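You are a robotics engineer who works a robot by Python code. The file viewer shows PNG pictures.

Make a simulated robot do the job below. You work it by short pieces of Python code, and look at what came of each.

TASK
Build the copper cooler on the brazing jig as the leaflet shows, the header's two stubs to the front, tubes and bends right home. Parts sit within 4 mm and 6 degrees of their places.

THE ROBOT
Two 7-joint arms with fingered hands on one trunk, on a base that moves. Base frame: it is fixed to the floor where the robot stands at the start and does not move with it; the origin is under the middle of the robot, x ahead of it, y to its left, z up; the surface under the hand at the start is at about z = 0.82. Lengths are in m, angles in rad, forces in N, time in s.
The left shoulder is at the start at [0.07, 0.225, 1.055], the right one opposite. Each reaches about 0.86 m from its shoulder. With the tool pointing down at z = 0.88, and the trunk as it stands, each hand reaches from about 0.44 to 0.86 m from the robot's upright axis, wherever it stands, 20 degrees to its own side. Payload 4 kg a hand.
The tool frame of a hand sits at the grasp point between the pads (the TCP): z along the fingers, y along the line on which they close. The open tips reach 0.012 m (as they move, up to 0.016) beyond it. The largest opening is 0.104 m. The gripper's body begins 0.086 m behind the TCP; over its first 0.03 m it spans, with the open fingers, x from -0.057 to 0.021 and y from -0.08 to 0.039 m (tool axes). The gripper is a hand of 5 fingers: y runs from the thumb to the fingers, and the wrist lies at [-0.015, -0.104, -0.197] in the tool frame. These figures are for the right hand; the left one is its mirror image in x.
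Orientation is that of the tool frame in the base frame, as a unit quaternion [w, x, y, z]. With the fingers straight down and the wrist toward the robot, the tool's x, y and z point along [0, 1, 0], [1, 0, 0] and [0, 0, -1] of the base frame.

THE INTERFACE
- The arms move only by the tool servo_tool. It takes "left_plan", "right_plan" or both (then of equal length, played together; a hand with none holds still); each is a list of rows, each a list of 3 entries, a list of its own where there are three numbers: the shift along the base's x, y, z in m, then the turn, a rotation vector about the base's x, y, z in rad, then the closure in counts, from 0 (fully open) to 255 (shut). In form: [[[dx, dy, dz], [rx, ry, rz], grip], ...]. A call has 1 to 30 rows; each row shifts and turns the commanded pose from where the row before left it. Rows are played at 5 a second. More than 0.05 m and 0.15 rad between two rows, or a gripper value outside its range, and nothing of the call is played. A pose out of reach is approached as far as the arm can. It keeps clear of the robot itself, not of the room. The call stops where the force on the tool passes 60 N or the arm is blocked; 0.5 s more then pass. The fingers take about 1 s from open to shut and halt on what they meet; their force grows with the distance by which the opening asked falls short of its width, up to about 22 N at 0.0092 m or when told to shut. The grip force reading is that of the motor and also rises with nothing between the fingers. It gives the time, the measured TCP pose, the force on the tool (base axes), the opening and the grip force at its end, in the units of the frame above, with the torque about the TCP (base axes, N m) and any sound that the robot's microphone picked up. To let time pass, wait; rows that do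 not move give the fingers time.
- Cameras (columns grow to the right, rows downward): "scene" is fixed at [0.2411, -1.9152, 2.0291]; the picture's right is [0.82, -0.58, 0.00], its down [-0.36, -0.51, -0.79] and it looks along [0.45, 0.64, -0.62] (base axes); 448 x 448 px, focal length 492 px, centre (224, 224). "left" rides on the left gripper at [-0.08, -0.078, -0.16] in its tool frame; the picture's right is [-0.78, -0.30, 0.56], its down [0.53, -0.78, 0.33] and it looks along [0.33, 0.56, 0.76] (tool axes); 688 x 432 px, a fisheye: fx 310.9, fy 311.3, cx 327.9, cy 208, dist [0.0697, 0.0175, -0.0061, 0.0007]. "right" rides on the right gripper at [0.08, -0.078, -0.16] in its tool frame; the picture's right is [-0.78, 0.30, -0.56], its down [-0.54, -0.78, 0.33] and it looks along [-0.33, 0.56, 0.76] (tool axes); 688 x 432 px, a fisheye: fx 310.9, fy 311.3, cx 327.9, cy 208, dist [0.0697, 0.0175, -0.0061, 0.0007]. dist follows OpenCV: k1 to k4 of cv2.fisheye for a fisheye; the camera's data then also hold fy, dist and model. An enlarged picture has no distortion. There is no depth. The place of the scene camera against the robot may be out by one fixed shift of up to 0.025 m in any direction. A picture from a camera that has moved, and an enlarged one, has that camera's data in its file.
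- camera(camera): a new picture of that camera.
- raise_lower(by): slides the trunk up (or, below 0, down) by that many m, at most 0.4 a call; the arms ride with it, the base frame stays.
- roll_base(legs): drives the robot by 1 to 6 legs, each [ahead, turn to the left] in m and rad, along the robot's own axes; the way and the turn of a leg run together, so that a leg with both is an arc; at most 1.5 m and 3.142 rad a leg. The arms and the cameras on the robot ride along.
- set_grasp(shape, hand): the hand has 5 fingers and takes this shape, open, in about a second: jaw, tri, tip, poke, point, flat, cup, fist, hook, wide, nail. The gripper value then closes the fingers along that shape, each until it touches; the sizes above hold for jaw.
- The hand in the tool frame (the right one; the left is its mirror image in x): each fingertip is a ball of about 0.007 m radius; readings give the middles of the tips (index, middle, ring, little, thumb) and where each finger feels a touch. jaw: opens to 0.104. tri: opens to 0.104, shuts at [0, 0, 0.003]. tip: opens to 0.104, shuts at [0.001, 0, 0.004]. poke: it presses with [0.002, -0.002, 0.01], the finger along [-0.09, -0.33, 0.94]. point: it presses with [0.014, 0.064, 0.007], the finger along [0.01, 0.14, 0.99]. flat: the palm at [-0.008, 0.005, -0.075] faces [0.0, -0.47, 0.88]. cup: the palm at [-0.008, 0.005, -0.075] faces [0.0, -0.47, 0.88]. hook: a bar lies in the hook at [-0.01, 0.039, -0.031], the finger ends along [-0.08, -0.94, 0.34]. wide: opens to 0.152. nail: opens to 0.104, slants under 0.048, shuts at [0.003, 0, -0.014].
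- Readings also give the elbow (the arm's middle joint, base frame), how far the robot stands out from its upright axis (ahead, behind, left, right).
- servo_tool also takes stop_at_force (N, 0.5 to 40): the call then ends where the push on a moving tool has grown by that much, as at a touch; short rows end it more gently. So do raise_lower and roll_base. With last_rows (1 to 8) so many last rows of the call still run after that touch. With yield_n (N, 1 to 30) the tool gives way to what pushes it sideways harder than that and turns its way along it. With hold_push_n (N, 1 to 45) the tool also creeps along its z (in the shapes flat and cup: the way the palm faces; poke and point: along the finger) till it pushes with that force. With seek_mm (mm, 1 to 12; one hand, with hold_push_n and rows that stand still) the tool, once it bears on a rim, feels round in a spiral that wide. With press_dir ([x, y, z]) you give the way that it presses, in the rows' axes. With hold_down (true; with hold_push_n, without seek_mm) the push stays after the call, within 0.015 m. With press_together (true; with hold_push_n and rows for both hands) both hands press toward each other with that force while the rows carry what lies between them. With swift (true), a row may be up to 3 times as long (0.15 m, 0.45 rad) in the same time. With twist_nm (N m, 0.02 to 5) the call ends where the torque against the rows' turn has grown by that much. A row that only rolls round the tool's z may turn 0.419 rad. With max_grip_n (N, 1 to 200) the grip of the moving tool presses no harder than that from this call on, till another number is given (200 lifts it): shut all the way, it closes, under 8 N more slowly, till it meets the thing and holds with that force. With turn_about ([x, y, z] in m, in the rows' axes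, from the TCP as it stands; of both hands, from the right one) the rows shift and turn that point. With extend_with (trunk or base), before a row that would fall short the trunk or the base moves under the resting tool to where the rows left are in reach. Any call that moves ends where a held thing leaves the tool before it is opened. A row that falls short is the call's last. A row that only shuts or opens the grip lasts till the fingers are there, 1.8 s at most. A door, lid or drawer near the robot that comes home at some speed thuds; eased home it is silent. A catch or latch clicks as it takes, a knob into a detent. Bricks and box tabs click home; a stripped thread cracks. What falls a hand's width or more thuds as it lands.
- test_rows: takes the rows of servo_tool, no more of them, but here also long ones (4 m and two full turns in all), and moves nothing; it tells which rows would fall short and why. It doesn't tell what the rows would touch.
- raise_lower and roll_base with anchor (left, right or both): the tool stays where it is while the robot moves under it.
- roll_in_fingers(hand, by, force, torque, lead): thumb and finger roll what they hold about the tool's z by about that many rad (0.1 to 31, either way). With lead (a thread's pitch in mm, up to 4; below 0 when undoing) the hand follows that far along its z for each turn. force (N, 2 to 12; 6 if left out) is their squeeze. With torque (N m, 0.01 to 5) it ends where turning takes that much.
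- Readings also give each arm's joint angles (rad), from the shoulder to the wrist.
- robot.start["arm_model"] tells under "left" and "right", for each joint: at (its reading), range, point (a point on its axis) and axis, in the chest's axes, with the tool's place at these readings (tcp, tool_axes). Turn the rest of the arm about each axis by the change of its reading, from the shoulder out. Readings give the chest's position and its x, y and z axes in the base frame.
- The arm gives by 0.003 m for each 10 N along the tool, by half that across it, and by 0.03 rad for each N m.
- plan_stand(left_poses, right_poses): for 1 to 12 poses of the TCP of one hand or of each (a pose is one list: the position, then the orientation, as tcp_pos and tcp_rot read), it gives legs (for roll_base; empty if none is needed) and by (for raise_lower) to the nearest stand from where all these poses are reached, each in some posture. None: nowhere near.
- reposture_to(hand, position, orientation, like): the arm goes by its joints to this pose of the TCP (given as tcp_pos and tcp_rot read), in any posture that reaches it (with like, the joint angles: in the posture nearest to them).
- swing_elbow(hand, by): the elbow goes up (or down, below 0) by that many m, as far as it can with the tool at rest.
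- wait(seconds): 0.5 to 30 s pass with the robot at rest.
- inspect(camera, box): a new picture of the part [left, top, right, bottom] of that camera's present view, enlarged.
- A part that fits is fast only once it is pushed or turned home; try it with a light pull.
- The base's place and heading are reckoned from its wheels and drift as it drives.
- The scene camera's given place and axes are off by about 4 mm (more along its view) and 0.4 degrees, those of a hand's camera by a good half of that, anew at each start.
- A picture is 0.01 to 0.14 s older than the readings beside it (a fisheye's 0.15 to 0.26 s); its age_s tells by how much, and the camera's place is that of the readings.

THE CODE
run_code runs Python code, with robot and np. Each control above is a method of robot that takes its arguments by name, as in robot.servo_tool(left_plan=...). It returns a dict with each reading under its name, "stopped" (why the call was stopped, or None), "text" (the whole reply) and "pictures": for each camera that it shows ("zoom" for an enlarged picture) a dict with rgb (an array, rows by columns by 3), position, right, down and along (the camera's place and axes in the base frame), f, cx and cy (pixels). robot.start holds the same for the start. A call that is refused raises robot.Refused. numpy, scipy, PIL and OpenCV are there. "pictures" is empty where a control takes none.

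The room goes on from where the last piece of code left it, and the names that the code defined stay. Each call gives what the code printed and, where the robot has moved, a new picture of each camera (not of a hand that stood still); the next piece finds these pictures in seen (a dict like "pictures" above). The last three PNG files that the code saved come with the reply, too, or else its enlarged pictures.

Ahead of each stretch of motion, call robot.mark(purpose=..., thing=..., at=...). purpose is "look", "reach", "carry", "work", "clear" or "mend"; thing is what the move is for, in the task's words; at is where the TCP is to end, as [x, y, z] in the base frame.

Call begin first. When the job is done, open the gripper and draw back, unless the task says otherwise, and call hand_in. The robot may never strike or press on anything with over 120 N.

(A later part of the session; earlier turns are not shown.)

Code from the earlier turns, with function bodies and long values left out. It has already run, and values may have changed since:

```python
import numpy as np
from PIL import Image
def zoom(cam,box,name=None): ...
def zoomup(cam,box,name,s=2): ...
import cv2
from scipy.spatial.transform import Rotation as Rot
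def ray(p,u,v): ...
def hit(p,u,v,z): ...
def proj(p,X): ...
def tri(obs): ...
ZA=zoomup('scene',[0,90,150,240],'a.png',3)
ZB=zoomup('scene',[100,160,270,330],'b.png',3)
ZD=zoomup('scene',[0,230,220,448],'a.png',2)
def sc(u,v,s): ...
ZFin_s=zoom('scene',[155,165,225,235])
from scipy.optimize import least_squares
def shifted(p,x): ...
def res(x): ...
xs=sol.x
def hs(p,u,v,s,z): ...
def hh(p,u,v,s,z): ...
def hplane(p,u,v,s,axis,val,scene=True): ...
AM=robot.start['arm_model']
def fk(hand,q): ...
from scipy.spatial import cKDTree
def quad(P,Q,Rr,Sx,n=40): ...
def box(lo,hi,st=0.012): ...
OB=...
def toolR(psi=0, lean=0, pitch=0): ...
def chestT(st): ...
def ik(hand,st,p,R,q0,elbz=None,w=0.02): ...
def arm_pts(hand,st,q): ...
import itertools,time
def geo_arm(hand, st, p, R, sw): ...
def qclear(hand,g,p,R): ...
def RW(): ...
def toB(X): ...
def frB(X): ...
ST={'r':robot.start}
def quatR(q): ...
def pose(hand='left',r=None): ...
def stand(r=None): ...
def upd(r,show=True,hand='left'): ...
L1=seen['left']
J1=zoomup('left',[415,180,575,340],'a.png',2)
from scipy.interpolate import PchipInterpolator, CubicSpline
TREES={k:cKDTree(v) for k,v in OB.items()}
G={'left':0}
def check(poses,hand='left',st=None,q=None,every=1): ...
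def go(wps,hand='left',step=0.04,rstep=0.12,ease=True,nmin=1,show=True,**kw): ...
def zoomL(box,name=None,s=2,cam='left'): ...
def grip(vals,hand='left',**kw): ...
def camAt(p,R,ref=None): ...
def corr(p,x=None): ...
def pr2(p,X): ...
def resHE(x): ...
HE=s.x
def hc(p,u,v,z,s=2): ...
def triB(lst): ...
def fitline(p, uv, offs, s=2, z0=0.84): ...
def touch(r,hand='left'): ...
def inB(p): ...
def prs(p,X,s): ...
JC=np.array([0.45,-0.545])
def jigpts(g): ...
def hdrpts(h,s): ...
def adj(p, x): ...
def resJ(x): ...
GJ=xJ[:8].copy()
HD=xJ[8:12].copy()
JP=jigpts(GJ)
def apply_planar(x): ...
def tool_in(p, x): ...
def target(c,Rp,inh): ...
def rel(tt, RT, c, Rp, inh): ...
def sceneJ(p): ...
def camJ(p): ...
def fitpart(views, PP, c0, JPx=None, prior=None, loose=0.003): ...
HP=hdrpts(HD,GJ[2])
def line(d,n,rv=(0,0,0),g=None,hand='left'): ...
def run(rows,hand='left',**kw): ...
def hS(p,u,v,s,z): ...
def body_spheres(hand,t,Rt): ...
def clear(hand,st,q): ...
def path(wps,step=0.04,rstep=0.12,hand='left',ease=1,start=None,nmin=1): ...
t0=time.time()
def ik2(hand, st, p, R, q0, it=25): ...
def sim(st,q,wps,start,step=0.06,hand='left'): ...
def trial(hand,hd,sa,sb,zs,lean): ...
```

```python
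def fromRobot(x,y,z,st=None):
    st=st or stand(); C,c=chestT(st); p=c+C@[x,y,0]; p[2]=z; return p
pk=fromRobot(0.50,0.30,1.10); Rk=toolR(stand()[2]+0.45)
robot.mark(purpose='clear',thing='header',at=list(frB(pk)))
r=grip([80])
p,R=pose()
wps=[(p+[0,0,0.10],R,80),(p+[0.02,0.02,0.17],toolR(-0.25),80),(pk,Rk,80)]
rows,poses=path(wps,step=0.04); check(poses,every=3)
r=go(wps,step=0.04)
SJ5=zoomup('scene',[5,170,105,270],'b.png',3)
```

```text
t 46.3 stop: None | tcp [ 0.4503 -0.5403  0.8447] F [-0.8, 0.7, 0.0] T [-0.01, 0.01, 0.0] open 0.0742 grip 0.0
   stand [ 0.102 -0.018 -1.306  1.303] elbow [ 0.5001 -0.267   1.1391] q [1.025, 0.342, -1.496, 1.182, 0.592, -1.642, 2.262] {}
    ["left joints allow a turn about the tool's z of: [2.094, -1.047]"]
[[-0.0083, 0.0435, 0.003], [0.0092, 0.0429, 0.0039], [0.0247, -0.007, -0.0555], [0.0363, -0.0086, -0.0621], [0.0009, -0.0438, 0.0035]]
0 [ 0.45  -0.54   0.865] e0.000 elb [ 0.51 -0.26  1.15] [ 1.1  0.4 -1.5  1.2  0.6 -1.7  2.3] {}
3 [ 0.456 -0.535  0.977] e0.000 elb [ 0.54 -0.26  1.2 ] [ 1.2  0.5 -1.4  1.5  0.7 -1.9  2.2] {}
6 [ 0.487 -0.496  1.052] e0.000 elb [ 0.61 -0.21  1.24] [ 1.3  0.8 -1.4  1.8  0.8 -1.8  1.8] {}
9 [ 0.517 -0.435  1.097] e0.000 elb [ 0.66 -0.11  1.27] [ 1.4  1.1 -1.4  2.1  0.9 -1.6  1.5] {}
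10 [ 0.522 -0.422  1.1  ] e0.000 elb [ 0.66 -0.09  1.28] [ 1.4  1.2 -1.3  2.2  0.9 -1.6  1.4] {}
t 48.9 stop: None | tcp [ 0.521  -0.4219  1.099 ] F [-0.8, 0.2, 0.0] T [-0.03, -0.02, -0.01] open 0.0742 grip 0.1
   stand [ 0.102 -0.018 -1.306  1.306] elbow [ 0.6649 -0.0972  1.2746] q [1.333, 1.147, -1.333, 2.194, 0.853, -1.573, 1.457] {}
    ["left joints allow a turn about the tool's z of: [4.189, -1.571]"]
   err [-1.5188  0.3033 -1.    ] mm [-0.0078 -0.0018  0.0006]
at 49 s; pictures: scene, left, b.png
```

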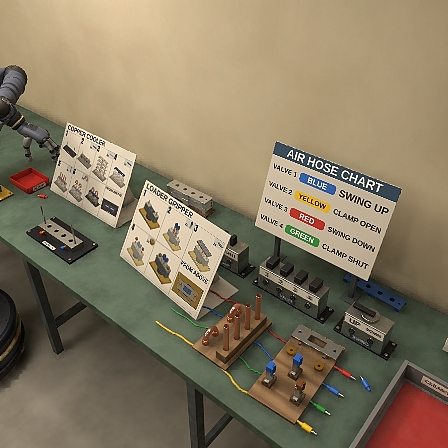

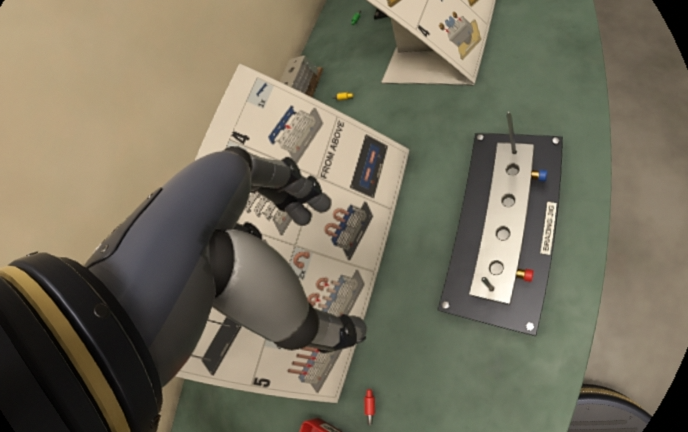

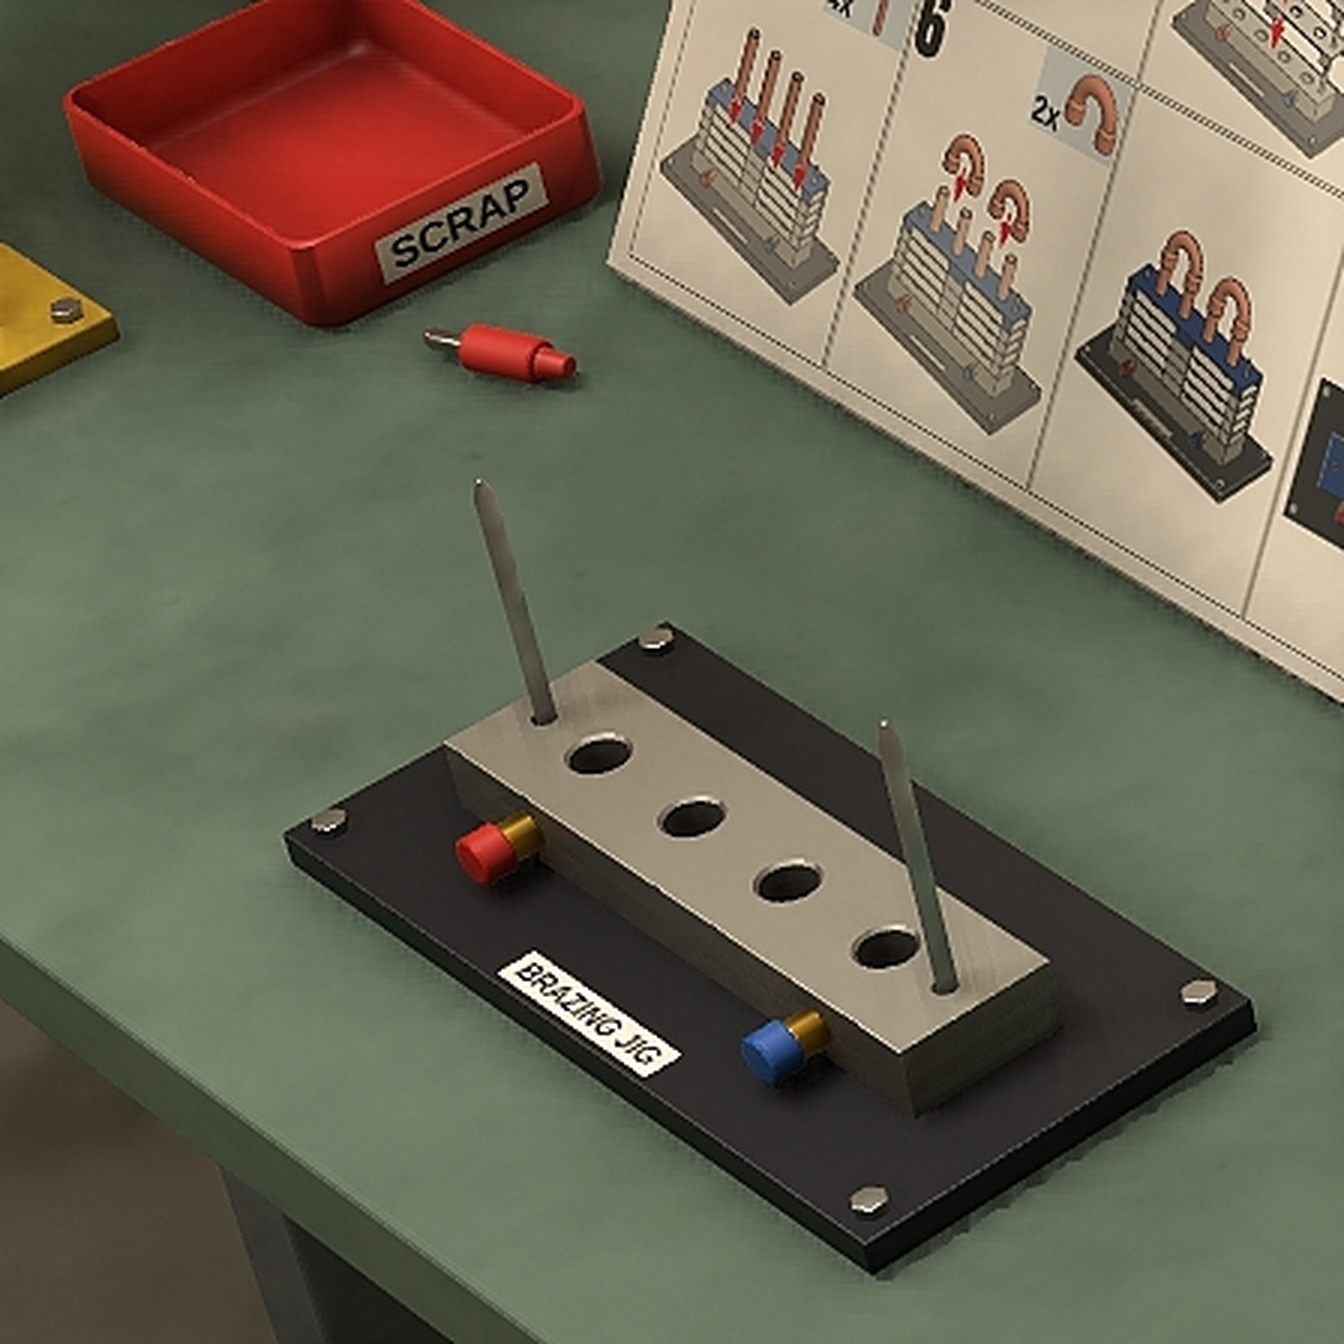

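```python
J5=zoomL([420,100,670,350])
def drive_sim(legs,st=None,show=True):
    st=list(st or stand()); worst={}; ml=9; amax=0
    for L,T in legs:
        n=max(4,int(abs(L)/0.04+abs(T)/0.06))
        for i in range(n):
            h=st[2]+T/n/2; st[0]+=L/n*np.cos(h); st[1]+=L/n*np.sin(h); st[2]+=T/n
            for bb in (-0.31,-1.26,-2.21): ml=min(ml,np.hypot(st[0]-0.383,max(0,abs(st[1]-bb)-0.02)))
            amax=max(amax,st[0])
            for hand in('left','right'):
                q=ST['r'][hand+'_joint angles']; c=clear(hand,st,q)
                P,t,Rt=arm_pts(hand,st,q); tips=np.array([t+Rt@np.array(x) for x in ST['r'][hand+'_fingertips']]+[t+Rt@[s*0.11,0,0] for s in (-1,1) if HOLD.get(hand)])
                for k,T_ in TREES.items(): c[k]=min(c[k],round(float(T_.query(tips)[0].min()-0.012),3))
                for k,v in c.items():
                    if v<worst.get((hand,k),0.1): worst[(hand,k)]=v
        if show: print(np.round(st,3))
    if show: print('leg dist',round(ml,3),'amax',round(amax,3),worst)
    return st
HOLD={}
OB['jig']=box([0.425,-0.65,0.83],[0.475,-0.44,0.95]); TREES['jig']=cKDTree(OB['jig'])
OB['rack']=box([0.42,-1.38,0.83],[0.60,-1.35,0.96]); TREES['rack']=cKDTree(OB['rack'])
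st0=list(stand()); st0[3]+=0.05
legs=[[0.0,-0.40],[0.87,0.36],[0,2.19]]
drive_sim(legs,st0)
```

```text
[ 0.102 -0.018 -1.706  1.356]
[ 0.141 -0.882 -1.346  1.356]
[ 0.141 -0.882  0.844  1.356]
leg dist 0.302 amax 0.141 {('left', 'loader'): 0.046, ('left', 'cooler'): 0.066, ('right', 'chart'): 0.065, ('right', 'wall'): 0.093}
at 49 s; pictures: 092_zoom.png
```

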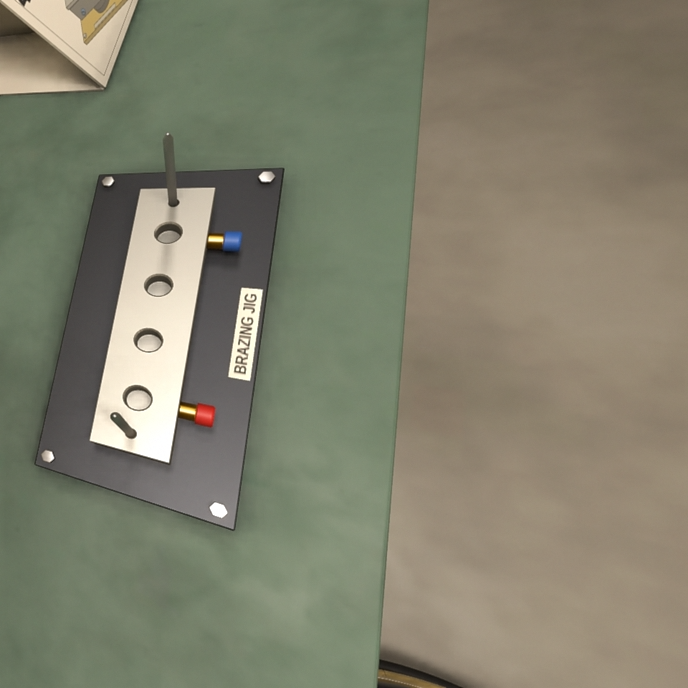

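```python
legs=[[0.0,-0.45],[0.873,0.46],[0,2.14]]
drive_sim(legs,st0)
robot.mark(purpose='reach',thing='top fin',at=list(frB([0.935,-0.757,0.882])))
upd(robot.raise_lower(by=0.05),False)
upd(robot.set_grasp(shape='tri',hand='right'),False); G['right']=0
r=upd(robot.roll_base(legs=legs),True,'right')
```

```text
[ 0.102 -0.018 -1.756  1.356]
[ 0.141 -0.882 -1.296  1.356]
[ 0.141 -0.882  0.844  1.356]
leg dist 0.312 amax 0.141 {('left', 'loader'): 0.046, ('left', 'cooler'): 0.066, ('right', 'chart'): 0.065, ('right', 'wall'): 0.093}
t 62.4 stop: None | tcp [ 0.8703 -0.9256  1.3013] F [-1.0, -0.2, -0.4] T [-0.02, -0.03, -0.05] open 0.1021 grip 0.1
   stand [ 0.17  -0.904  0.892  1.355] elbow [ 0.6213 -1.2273  1.3788] q [1.211, 1.728, -0.819, 1.679, 1.681, -1.312, -0.009] {}
at 62 s; pictures: scene, right, left
```

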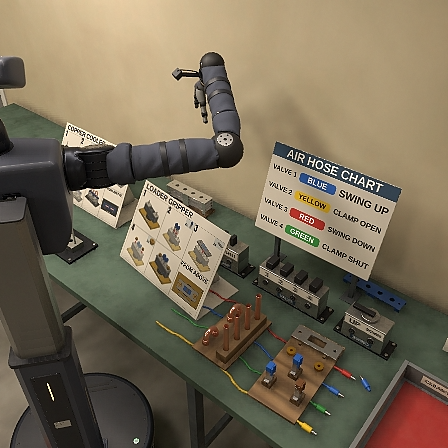

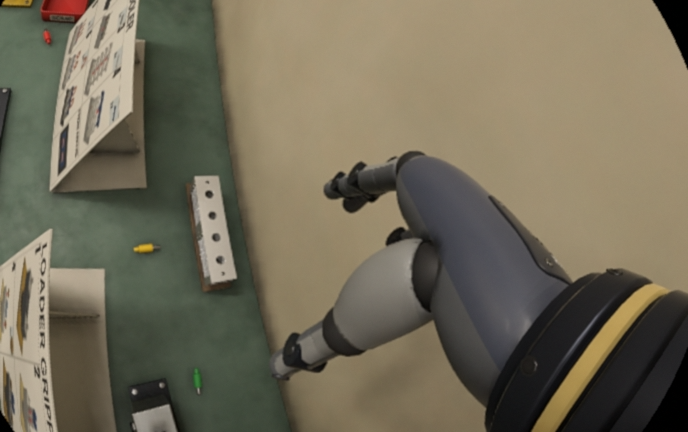

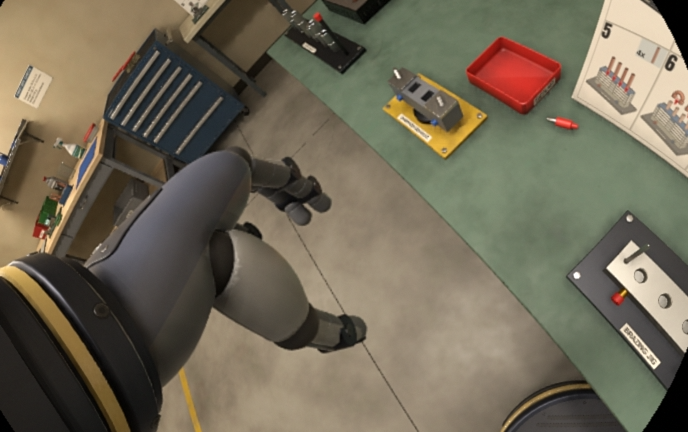

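```python
K1=zoomL([560,200,688,390],'a.png',2,'left')
Fn1=zoomL([150,165,280,295],'b.png',2,'right')
FR1=zoomL([310,150,390,230],None,2,'right'); FR2=zoomL([255,320,335,400],None,2,'right')
tipsR1=ST['r']['right_fingertips']; print(tipsR1)
im=Image.fromarray(np.hstack([FR1['rgb'],FR2['rgb']])); im.save('c.png')
for p in (FR1,FR2):
    t,Rt=p['tool']; print([np.round(proj(p,t+Rt@np.array(tp))) for tp in tipsR1],p['f'])
```

```text
[[0.0089, 0.0577, 0.004], [-0.0087, 0.0589, 0.0038], [-0.0254, -0.008, -0.0542], [-0.0349, -0.0079, -0.0614], [-0.0002, -0.0603, 0.0026]]
[array([209., 353.]), array([365., 451.]), array([ 893., 1122.]), array([1097., 1176.]), array([-206., 1840.])] 2566.5
[array([ 641., -912.]), array([ 771., -831.]), array([1209., -274.]), array([1378., -230.]), array([297., 322.])] 2129.9
at 62 s; pictures: a.png, b.png, c.png
```

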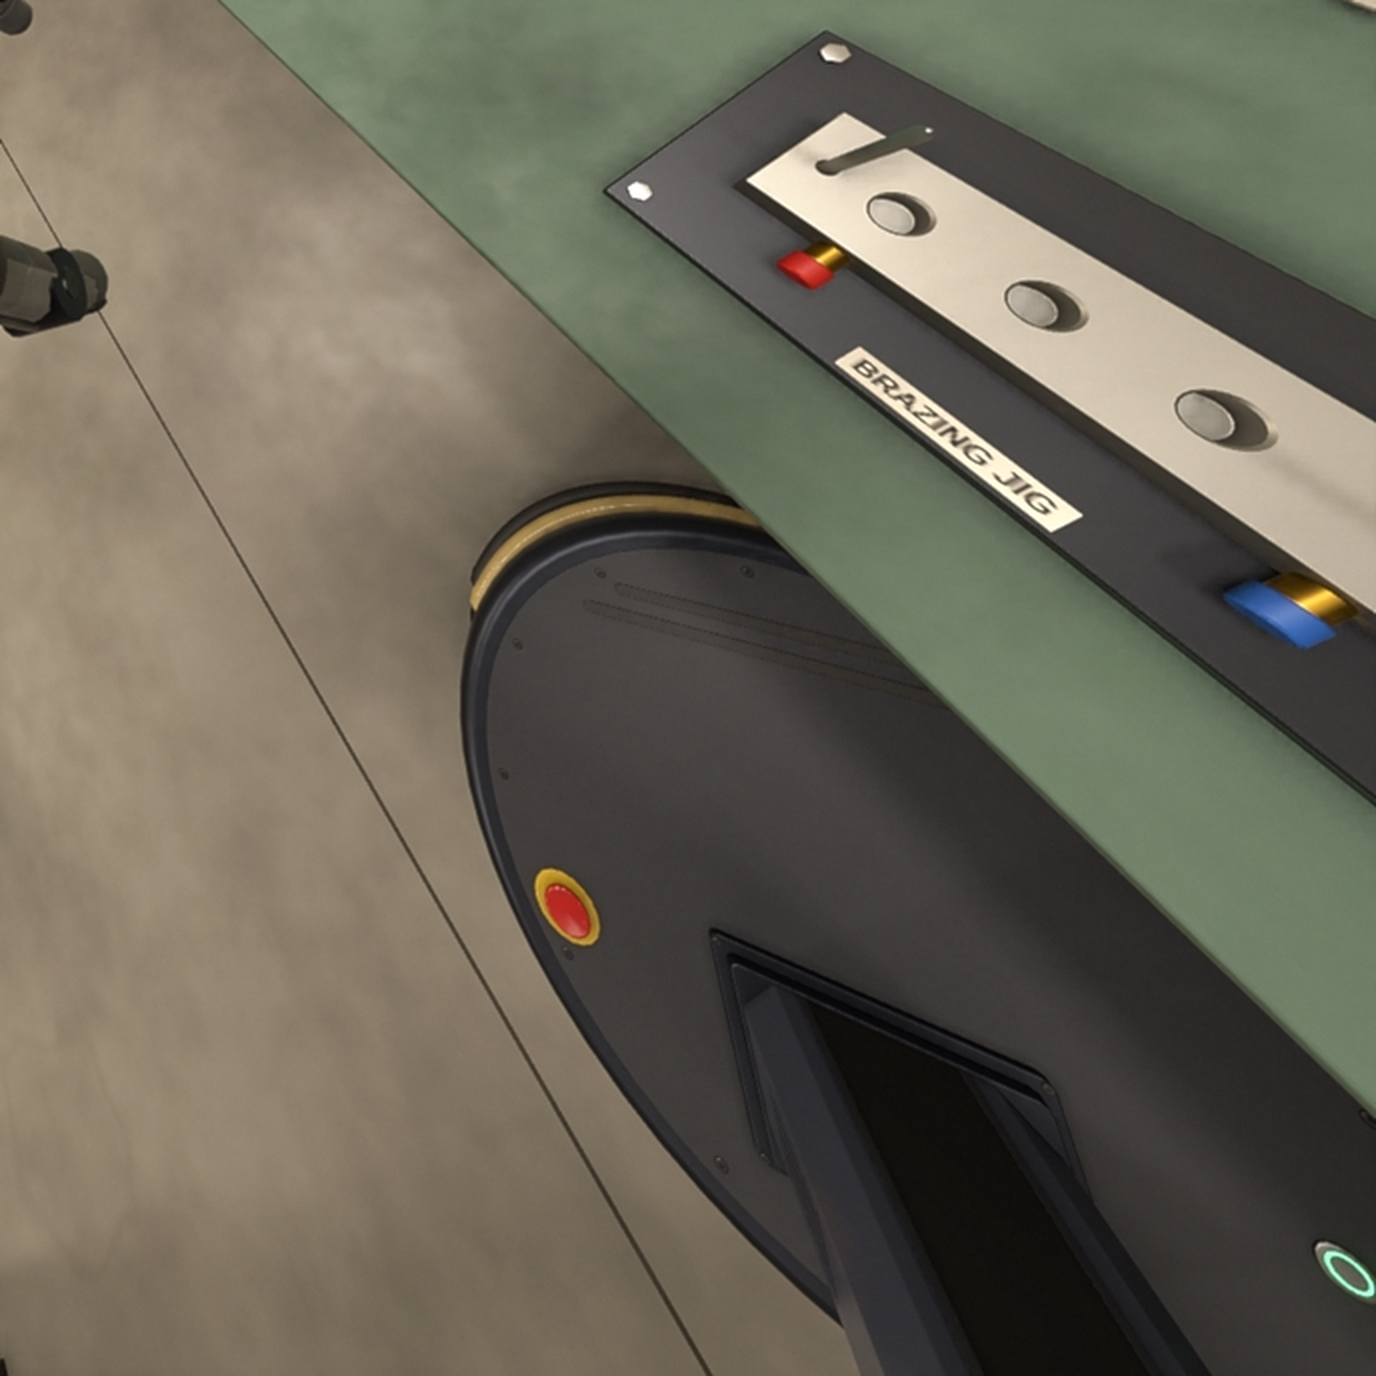

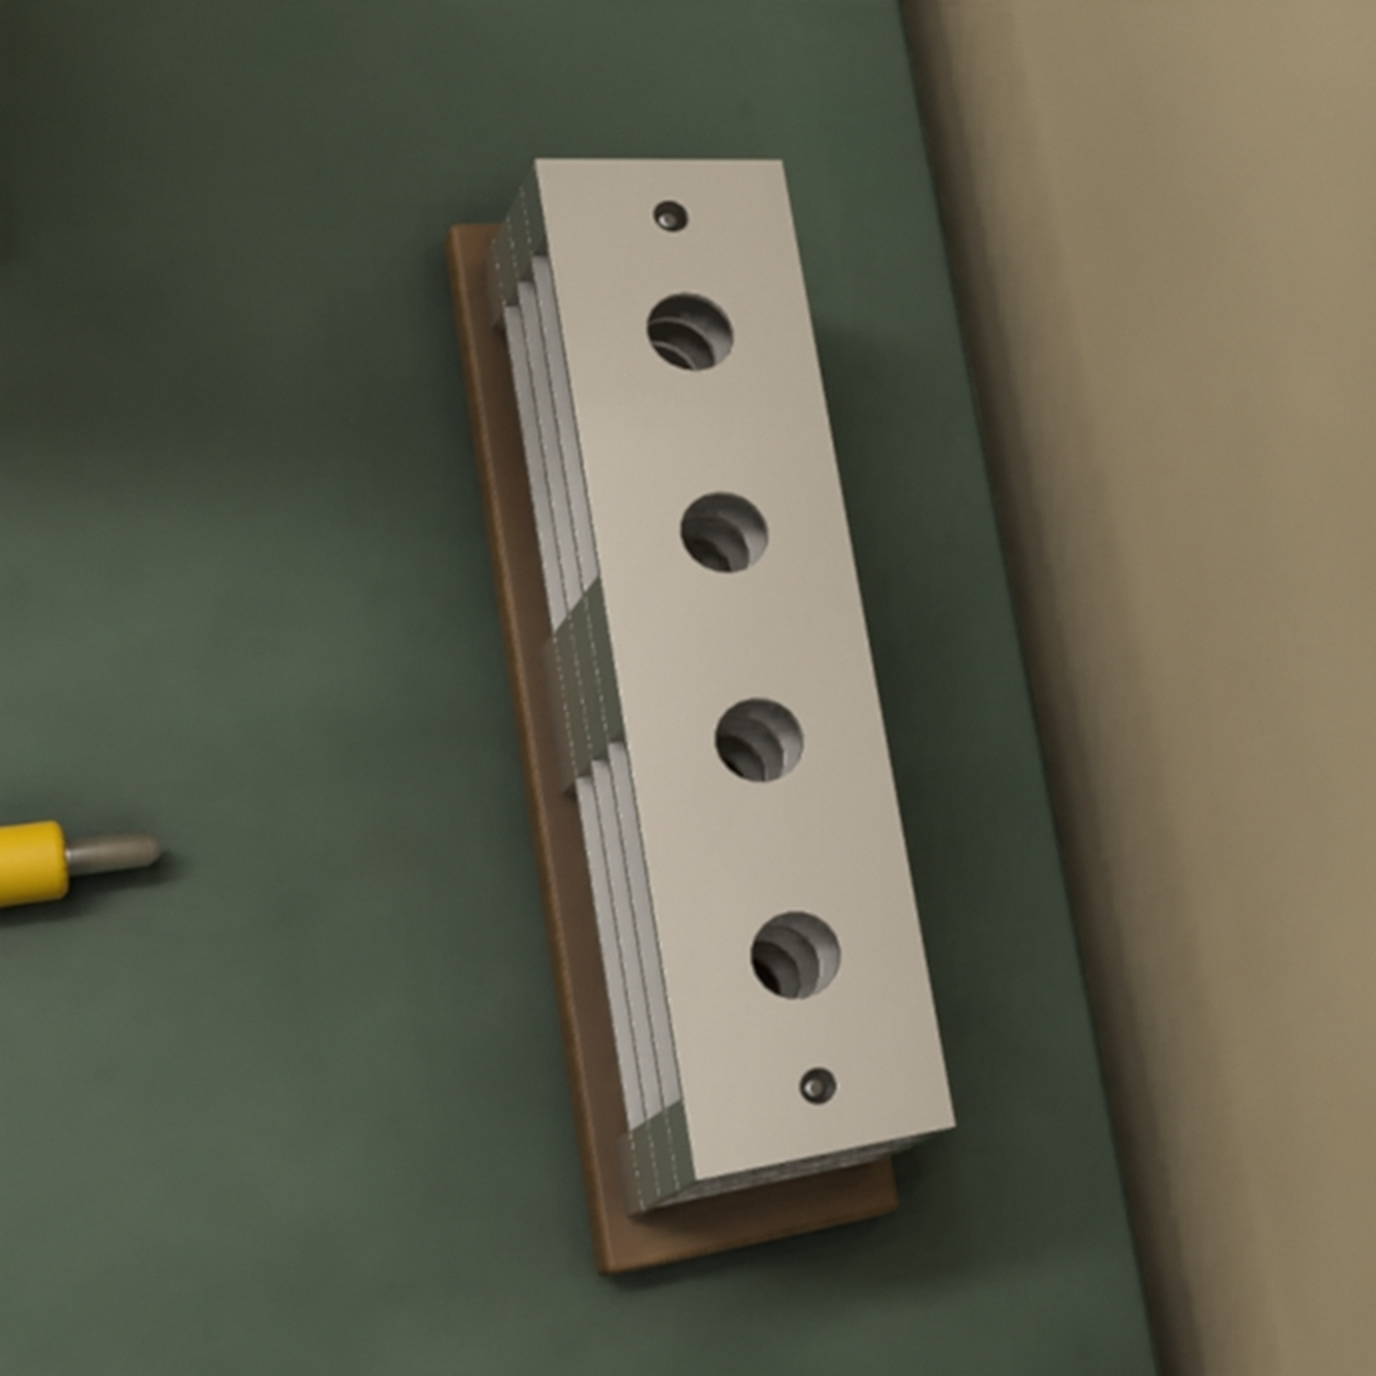

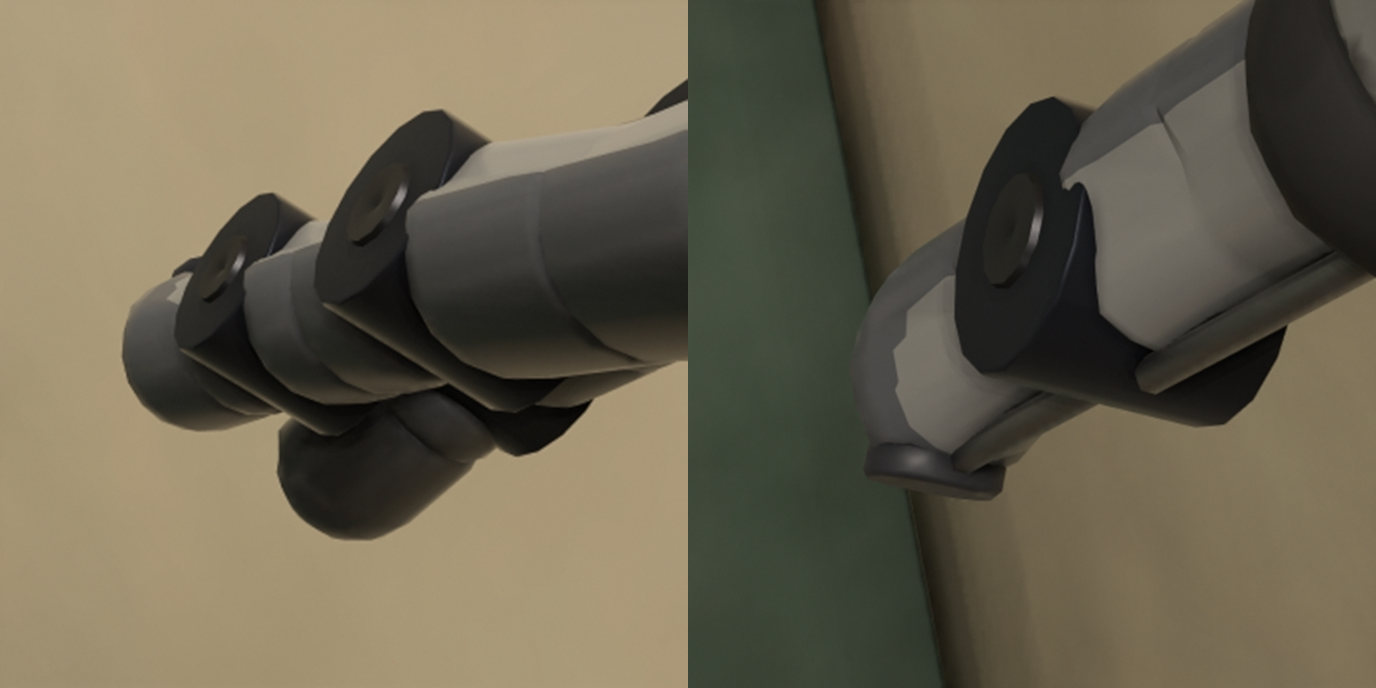

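```python
def gray(a): return cv2.cvtColor(a,cv2.COLOR_RGB2GRAY).astype(np.float32)
R2=seen['right']; R2['tool']=(np.array(ST['r']['right_tcp_pos']),quatR(ST['r']['right_tcp_rot'])); L1['tool']=J1['tool']
def toolcam(p):
    t,Rt=p['tool']; q=dict(p); q['position']=Rt.T@(p['position']-t)
    for k in('right','down','along'): q[k]=Rt.T@p[k]
    return q
NOM={'left':np.array([-0.08,-0.078,-0.16]),'right':np.array([0.08,-0.078,-0.16])}
cl=toolcam(L1); cr=toolcam(R2); print(cl['position'],cr['position'],cl['along'],cr['along'])
U=4
gl=cv2.resize(gray(L1['rgb']),None,fx=U,fy=U,interpolation=cv2.INTER_CUBIC); gr=cv2.resize(gray(R2['rgb']),None,fx=U,fy=U,interpolation=cv2.INTER_CUBIC)
def edge(g):
    g=cv2.GaussianBlur(np.log(g.clip(0)+15),(0,0),2.5); return np.hypot(cv2.Sobel(g,cv2.CV_32F,1,0),cv2.Sobel(g,cv2.CV_32F,0,1))
el,er=edge(gl),edge(gr)
feats=[((350,340),0.165,14),((311,323),0.14,16),((223,262),0.125,16),((288,170),0.205,10),((304,181),0.215,8),((238,153),0.18,12),((101,310),0.085,10),((222,232),0.128,12)]
mo=[]
for (u,v),dist,h in feats:
    T_=el[(v-h)*U:(v+h)*U,(u-h)*U:(u+h)*U][:,::-1]; uc=int(round(655.8-u+1)); m=28
    Sr=er[(v-h-m)*U:(v+h+m)*U,(uc-h-m)*U:(uc+h+m)*U]
    cc=cv2.matchTemplate(Sr,np.ascontiguousarray(T_),cv2.TM_CCOEFF_NORMED); _,mx,_,loc=cv2.minMaxLoc(cc)
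    ur=uc-m+loc[0]/U-0.5; vr=v-m+loc[1]/U-0.5
    print((u,v),round(mx,2),'right',ur,vr,'diff',round(ur-(655.8-(u-0.5)),2),vr-(v-0.5)); mo.append((u-0.5,v-0.5,dist,ur,vr,mx))
```

```text
[-0.0816 -0.0787 -0.161 ] [ 0.0803 -0.0775 -0.1592] [0.3321 0.5533 0.7638] [-0.334   0.5566  0.7607]
(350, 340) 0.87 right 293.75 350.0 diff -12.55 10.5
(311, 323) 0.93 right 332.25 333.75 diff -13.05 11.25
(223, 262) 0.94 right 422.0 275.0 diff -11.3 13.5
(288, 170) 0.75 right 359.25 174.0 diff -9.05 4.5
(304, 181) 0.74 right 343.25 184.75 diff -9.05 4.25
(238, 153) 0.93 right 409.75 157.25 diff -8.55 4.75
(101, 310) 0.51 right 537.5 306.0 diff -17.8 -3.5
(222, 232) 0.9 right 424.25 241.5 diff -10.05 10.0
at 62 s; pictures: none, as the robot has not moved
```

```python
def nomcam(hand,x):
    m=1 if hand=='right' else -1
    q=dict(R2); al=np.array([-0.334*m,0.5555,0.7615]); rt=np.array([-0.7756,0.297*m,-0.557*m]); al/=np.linalg.norm(al); rt-=al*(rt@al); rt/=np.linalg.norm(rt)
    q.update(position=np.array([0.0805*m,-0.0782,-0.16]),right=rt,down=np.cross(al,rt),along=al); return shifted(q,x)
tipobsR=[(FR1,tipsR1[0],(198,353),1),(FR1,tipsR1[1],(357,462),1),(FR2,tipsR1[4],(268,360),0.4)]
def resB(x):
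    r=list(resHE(x[:6])); a=nomcam('left',x[:6]); b=nomcam('right',x[6:12])
    for i,(u,v,d,ur,vr,mx) in enumerate(mo):
        if mx<0.6: continue
        X=a['position']+ray(a,u,v)*d; X[0]*=-1; r+=list((proj(b,X)-[ur,vr])/0.8)
    for p,tp,uv,w in tipobsR:
        t,Rt=p['tool']; r+=list(w*(proj(corr(p,x[6:12]),t+Rt@np.array(tp))-uv)/p['f']*0.2/0.001)
    return np.r_[r,x[6:9]/0.003,x[9:12]/0.0045]
s=least_squares(resB,np.r_[HE,np.zeros(6)],x_scale=0.001); print(s.x,np.round(s.fun,1))
HEs={'left':s.x[:6].copy(),'right':s.x[6:12].copy()}
def whichcam(p):
    t,Rt=p['tool']; return 'left' if (Rt.T@(p['position']-t))[0]<0 else 'right'
def corr(p,x=None):
    if abs(p['position'][2]-2.0291)<1e-3: return shifted(p,xs)
    x=HEs[whichcam(p)] if x is None else x; Rt=p['tool'][1]
    return shifted(p,np.r_[Rt@x[:3],Rt@x[3:]])
ZH_=GJ[6]+HD[2]
for k,v in HP.items(): JP['H'+k]=list(np.array(v)+[JC[0],JC[1],ZH_])
FP={**HP}
def locate(views,loose=0.05,show=True):
    # planar place of the robot from known points; views: (pic,scale,{name or xyz: uv})
    cams=[camJ(v[0]) for v in views]
    def f(x):
        r=[]
        for i,(p,s,jo) in enumerate(views):
            y=x[3+6*i:9+6*i]; q=adj(cams[i],y+[x[0],x[1],0,0,0,x[2]])
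            for k,uv in jo.items(): r+=list((prs(q,JP[k] if isinstance(k,str) else np.array(k),s)-uv)/2)
            r+=list(y/[.001,.001,.0015,.003,.003,.003])
        return np.r_[r,x[:3]/loose]
    s=least_squares(f,np.zeros(3+6*len(views)),x_scale=0.01)
    if show: print('planar',s.x[:3],s.x[3:].reshape(-1,6),np.round(s.fun,1))
    return s.x
x=locate([(K1,2,dict(FL=(639,190),BL=(835,51),pL=(928.5,130.5),Hh1=(901,214),Hh2=(1046,306),Hh3=(1226,420),HcFL=(747,179),HcBL=(844,113)))])
apply_planar([x[0],x[1],0,0,0,x[2]]); print(stand())
OFF=[GJ[2],1.5*HD[3],.5*HD[3],-.5*HD[3],-1.5*HD[3],-GJ[2]]
print(fitline(Fn1,[(670.5,216),(690,331),(724,532),(759,740),(796,955),(817.5,1085.5)],OFF))
print([hc(Fn1,u,v,0.885) for u,v in [(535,158),(783,160),(955,1126),(695,1179),(600,580),(626,742)]])
```

```text
[-0.0019 -0.0041  0.0017  0.0007 -0.0019  0.0019 -0.0017  0.0032  0.0009  0.0005 -0.0015  0.0014] [ 1.7 -0.4  1.5 -1.3  1.2  0.7 -1.7  0.1 -0.8 -0.5 -1.2  0.5 -0.7  0.4  0.2 -0.3 -0.5  0.3 -1.2  0.3 -0.5 -0.6 -1.4  0.6  0.2 -0.4  0.4  0.3 -0.4
 -0.3  0.9  0.3 -1.6  0.6 -0.   0.5  0.3  0.6 -0.1 -0.7  0.8 -1.   0.7 -1.  -0.1 -0.1 -0.1 -0.6  1.1  0.3  0.1 -0.3  0.3]
planar [-0.0149  0.0185  0.0162] [[-0.      0.     -0.0003 -0.0013 -0.      0.0001]] [ 0.1  0.2 -0.   0.6 -0.6 -0.5  0.2 -0.   0.1 -0.1 -0.  -0.  -0.   0.3  0.6 -0.2 -0.   0.  -0.2 -0.4 -0.   0.  -0.3  0.4  0.3]
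(np.float64(0.16120784279034175), np.float64(-0.8902811517455815), np.float64(0.9077376555351427), 1.3547)
(array([ 0.9288, -0.7573,  0.8879]), np.float64(0.0022783406034640485), np.float64(9.443027500843915e-05))
[array([ 0.9043, -0.6506,  0.885 ]), array([ 0.955 , -0.6508,  0.885 ]), array([ 0.9551, -0.8623,  0.885 ]), array([ 0.9045, -0.8622,  0.885 ]), array([ 0.9042, -0.7425,  0.885 ]), array([ 0.9044, -0.7761,  0.885 ])]
at 62 s; pictures: none, as the robot has not moved
```

```python
RF=toolR(0.002,0)
wps=[([0.915,-0.79,1.10],toolR(0.2),55),([0.929,-0.7575,0.93],RF,90)]
rows,poses=path(wps,hand='right',step=0.042); q=check(poses,'right',every=2); print(len(rows),robot.test_rows(right_plan=rows)['text'])
q=check([(np.array([0.929,-0.7575,z]),RF) for z in (0.885,0.84)],'right',q=q)
```

```text
0 [ 0.867 -0.889  1.287] e0.000 elb [ 0.62 -1.2   1.38] [ 1.2  1.7 -0.8  1.7  1.6 -1.3  0.1] {}
2 [ 0.887 -0.848  1.229] e0.000 elb [ 0.64 -1.17  1.37] [ 1.1  1.6 -0.9  1.8  1.3 -1.2  0.5] {}
4 [ 0.904 -0.814  1.165] e0.000 elb [ 0.67 -1.14  1.34] [ 1.   1.5 -1.   1.7  1.1 -1.2  0.9] {'wall': 0.058}
6 [ 0.915 -0.79   1.099] e0.000 elb [ 0.68 -1.1   1.31] [ 1.   1.3 -1.   1.7  0.9 -1.2  1.1] {'wall': 0.049}
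8 [ 0.923 -0.772  1.027] e0.000 elb [ 0.69 -1.07  1.28] [ 0.9  1.2 -1.1  1.5  0.7 -1.2  1.3] {'wall': 0.043}
10 [ 0.928 -0.759  0.95 ] e0.000 elb [ 0.69 -1.04  1.24] [ 0.8  1.1 -1.1  1.3  0.6 -1.1  1.4] {'wall': 0.039}
11 [ 0.929 -0.758  0.93 ] e0.000 elb [ 0.68 -1.03  1.23] [ 0.8  1.  -1.1  1.3  0.6 -1.   1.4] {'cooler': 0.057, 'wall': 0.038}
12 every row is in reach
right fingertips at the last pose, as now bent (base frame): [[1.166, -0.491, 0.927], [1.172, -0.508, 0.926], [1.111, -0.541, 0.986], [1.114, -0.551, 0.992], [1.054, -0.53, 0.929]]
0 [ 0.929 -0.758  0.885] e0.000 elb [ 0.68 -1.01  1.21] [ 0.8  0.9 -1.2  1.2  0.6 -1.   1.4] {'loader': 0.058, 'wall': 0.038}
1 [ 0.929 -0.758  0.84 ] e0.000 elb [ 0.67 -0.99  1.19] [ 0.7  0.9 -1.2  1.   0.5 -0.9  1.5] {'loader': 0.032, 'wall': 0.038}
at 62 s; pictures: scene
```

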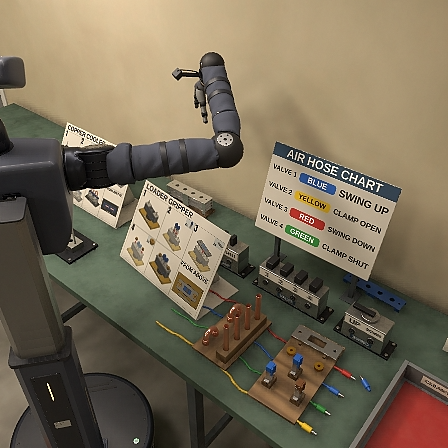

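```python
robot.mark(purpose='reach',thing='first fin',at=list(frB([0.929,-0.7575,0.885])))
r=go(wps,'right',step=0.042)
Fn2=zoomL([110,100,460,432],'a.png',2,'right')
SF=zoomup('scene',[150,140,240,230],'b.png',2)
```

```text
t 65.3 stop: None | tcp [ 0.9302 -0.7576  0.9294] F [0.3, -0.1, 0.4] T [-0.01, 0.0, 0.02] open 0.0697 grip 0.0
   stand [ 0.161 -0.89   0.908  1.354] elbow [ 0.6773 -1.0272  1.2267] q [0.805, 1.0, -1.1, 1.248, 0.588, -1.045, 1.382] {'cooler': 0.061, 'wall': 0.032}
    ["right joints allow a turn about the tool's z of: [1.222, -0.698]"]
   err [ 1.1946 -0.1411 -0.6   ] mm [0.0016 0.0012 0.0031]
at 65 s; pictures: scene, right, a.png, b.png
```

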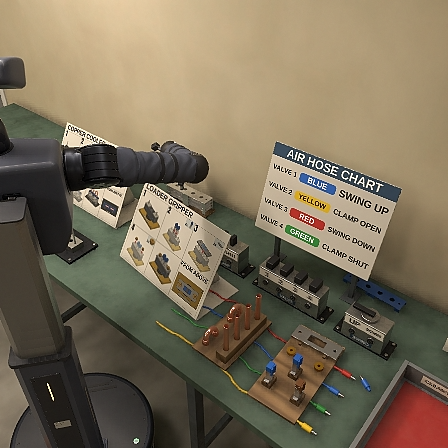

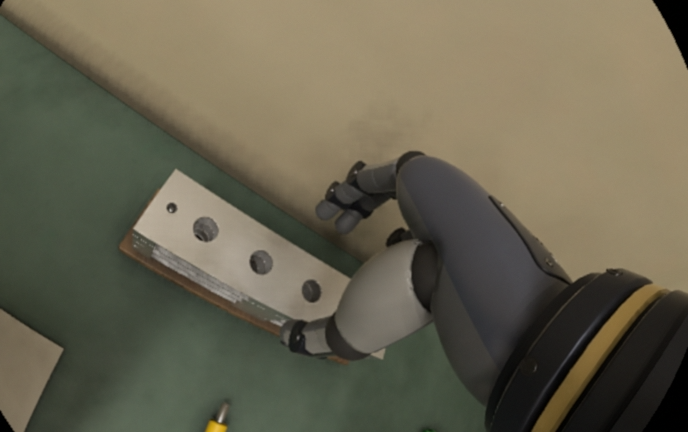

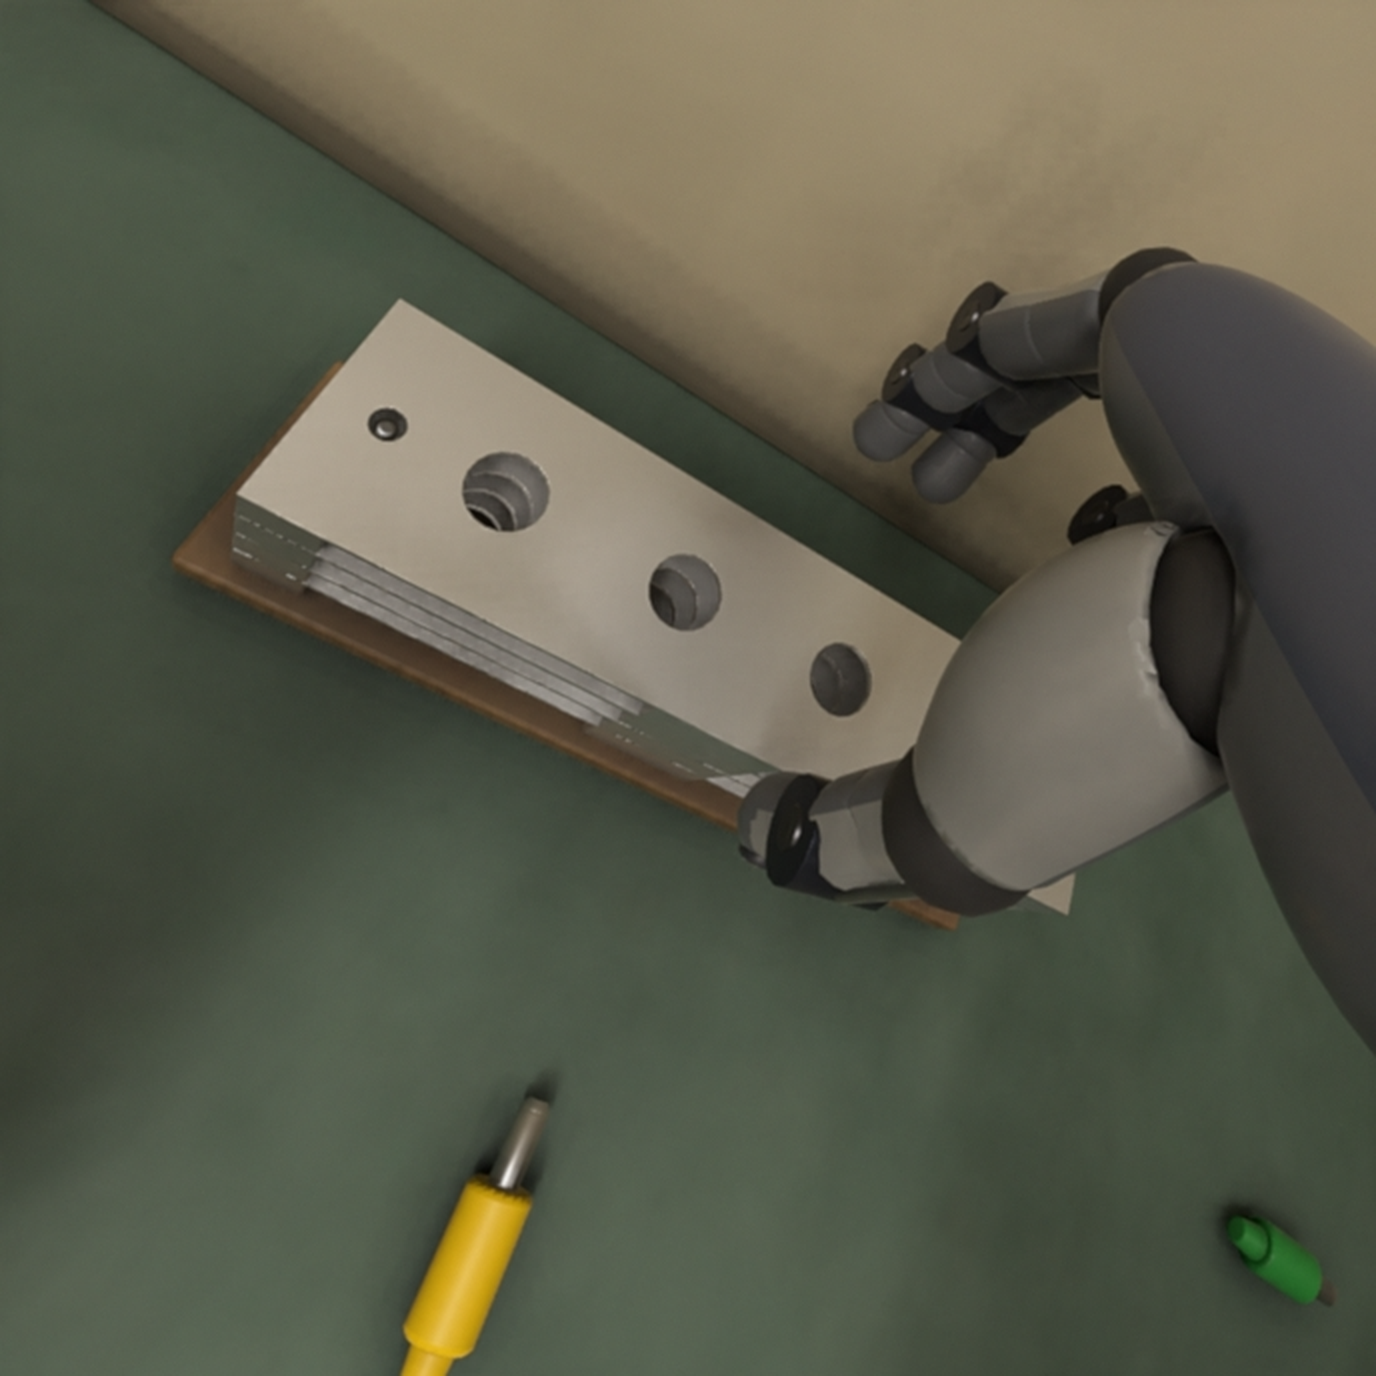

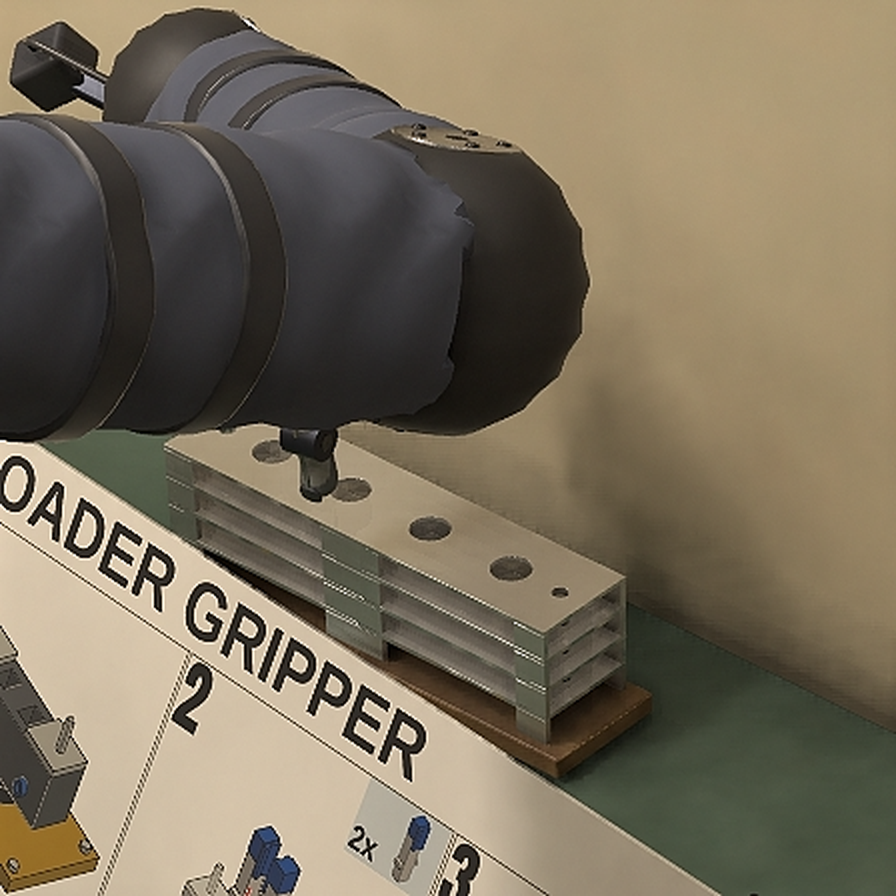

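```python
a=zoomL([120,175,220,275],'a.png',1,'right'); SFe=zoomup('scene',[192,190,220,222],'b.png',2)
print(fitline(Fn2,[(387.5,424.5),(506,491.5),(685,592),(840.5,679)],OFF[:4]))
for n,l in dict(hl=[(Fn1,670.5,216,2),(Fn2,387.5,424.5,2)],h3=[(Fn1,759,740,2),(Fn2,840.5,679,2)],cBL=[(Fn1,783,160,2),(Fn2,400,298,2)],cFL=[(Fn1,535,158,2),(Fn2,237,493,2)],cFR=[(Fn1,695,1179,2),(Fn2,1069,914,2)],board=[(Fn1,452,226,2),(Fn2,174,557,2)],pin=[(Fn1,668.5,220,2),(Fn2,385,428,2)]).items(): print(n,triB(l))
def vz(p,u,v,s,X):  # height of a point on the upright line through X
    c=camJ(p); d=ray(c,*sc(u,v,s)); o=c['position']; k=(np.array(X[:2])-o[:2])@d[:2]/(d[:2]@d[:2]); return o[2]+k*d[2]
Xc=hS(ZFin_s,637,492,2,0.888); print(Xc,[vz(ZFin_s,u,v,2,Xc) for u,v in [(638,527),(639,563),(640,599),(641,636)]])
```

```text
(array([ 0.9288, -0.7552,  0.8884]), np.float64(0.004183031627351392), np.float64(5.511395378965389e-05))
hl (array([ 0.9306, -0.6625,  0.882 ]), array([0.0002, 0.0002]))
h3 (array([ 0.9298, -0.7788,  0.8852]), array([0.0002, 0.0002]))
cBL (array([ 0.9566, -0.649 ,  0.8816]), array([0.0005, 0.0005]))
cFL (array([ 0.9052, -0.6491,  0.8817]), array([0., 0.]))
cFR (array([ 0.9045, -0.8624,  0.887 ]), array([0.0005, 0.0005]))
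board (array([ 0.901 , -0.6391,  0.8225]), array([0., 0.]))
pin (array([ 0.9308, -0.6623,  0.8793]), array([0.0001, 0.0001]))
[ 0.9073 -0.8667  0.888 ] [np.float64(0.8746138678030386), np.float64(0.8607261052031081), np.float64(0.8467156336221686), np.float64(0.8321866725576748)]
at 65 s; pictures: a.png, b.png
```

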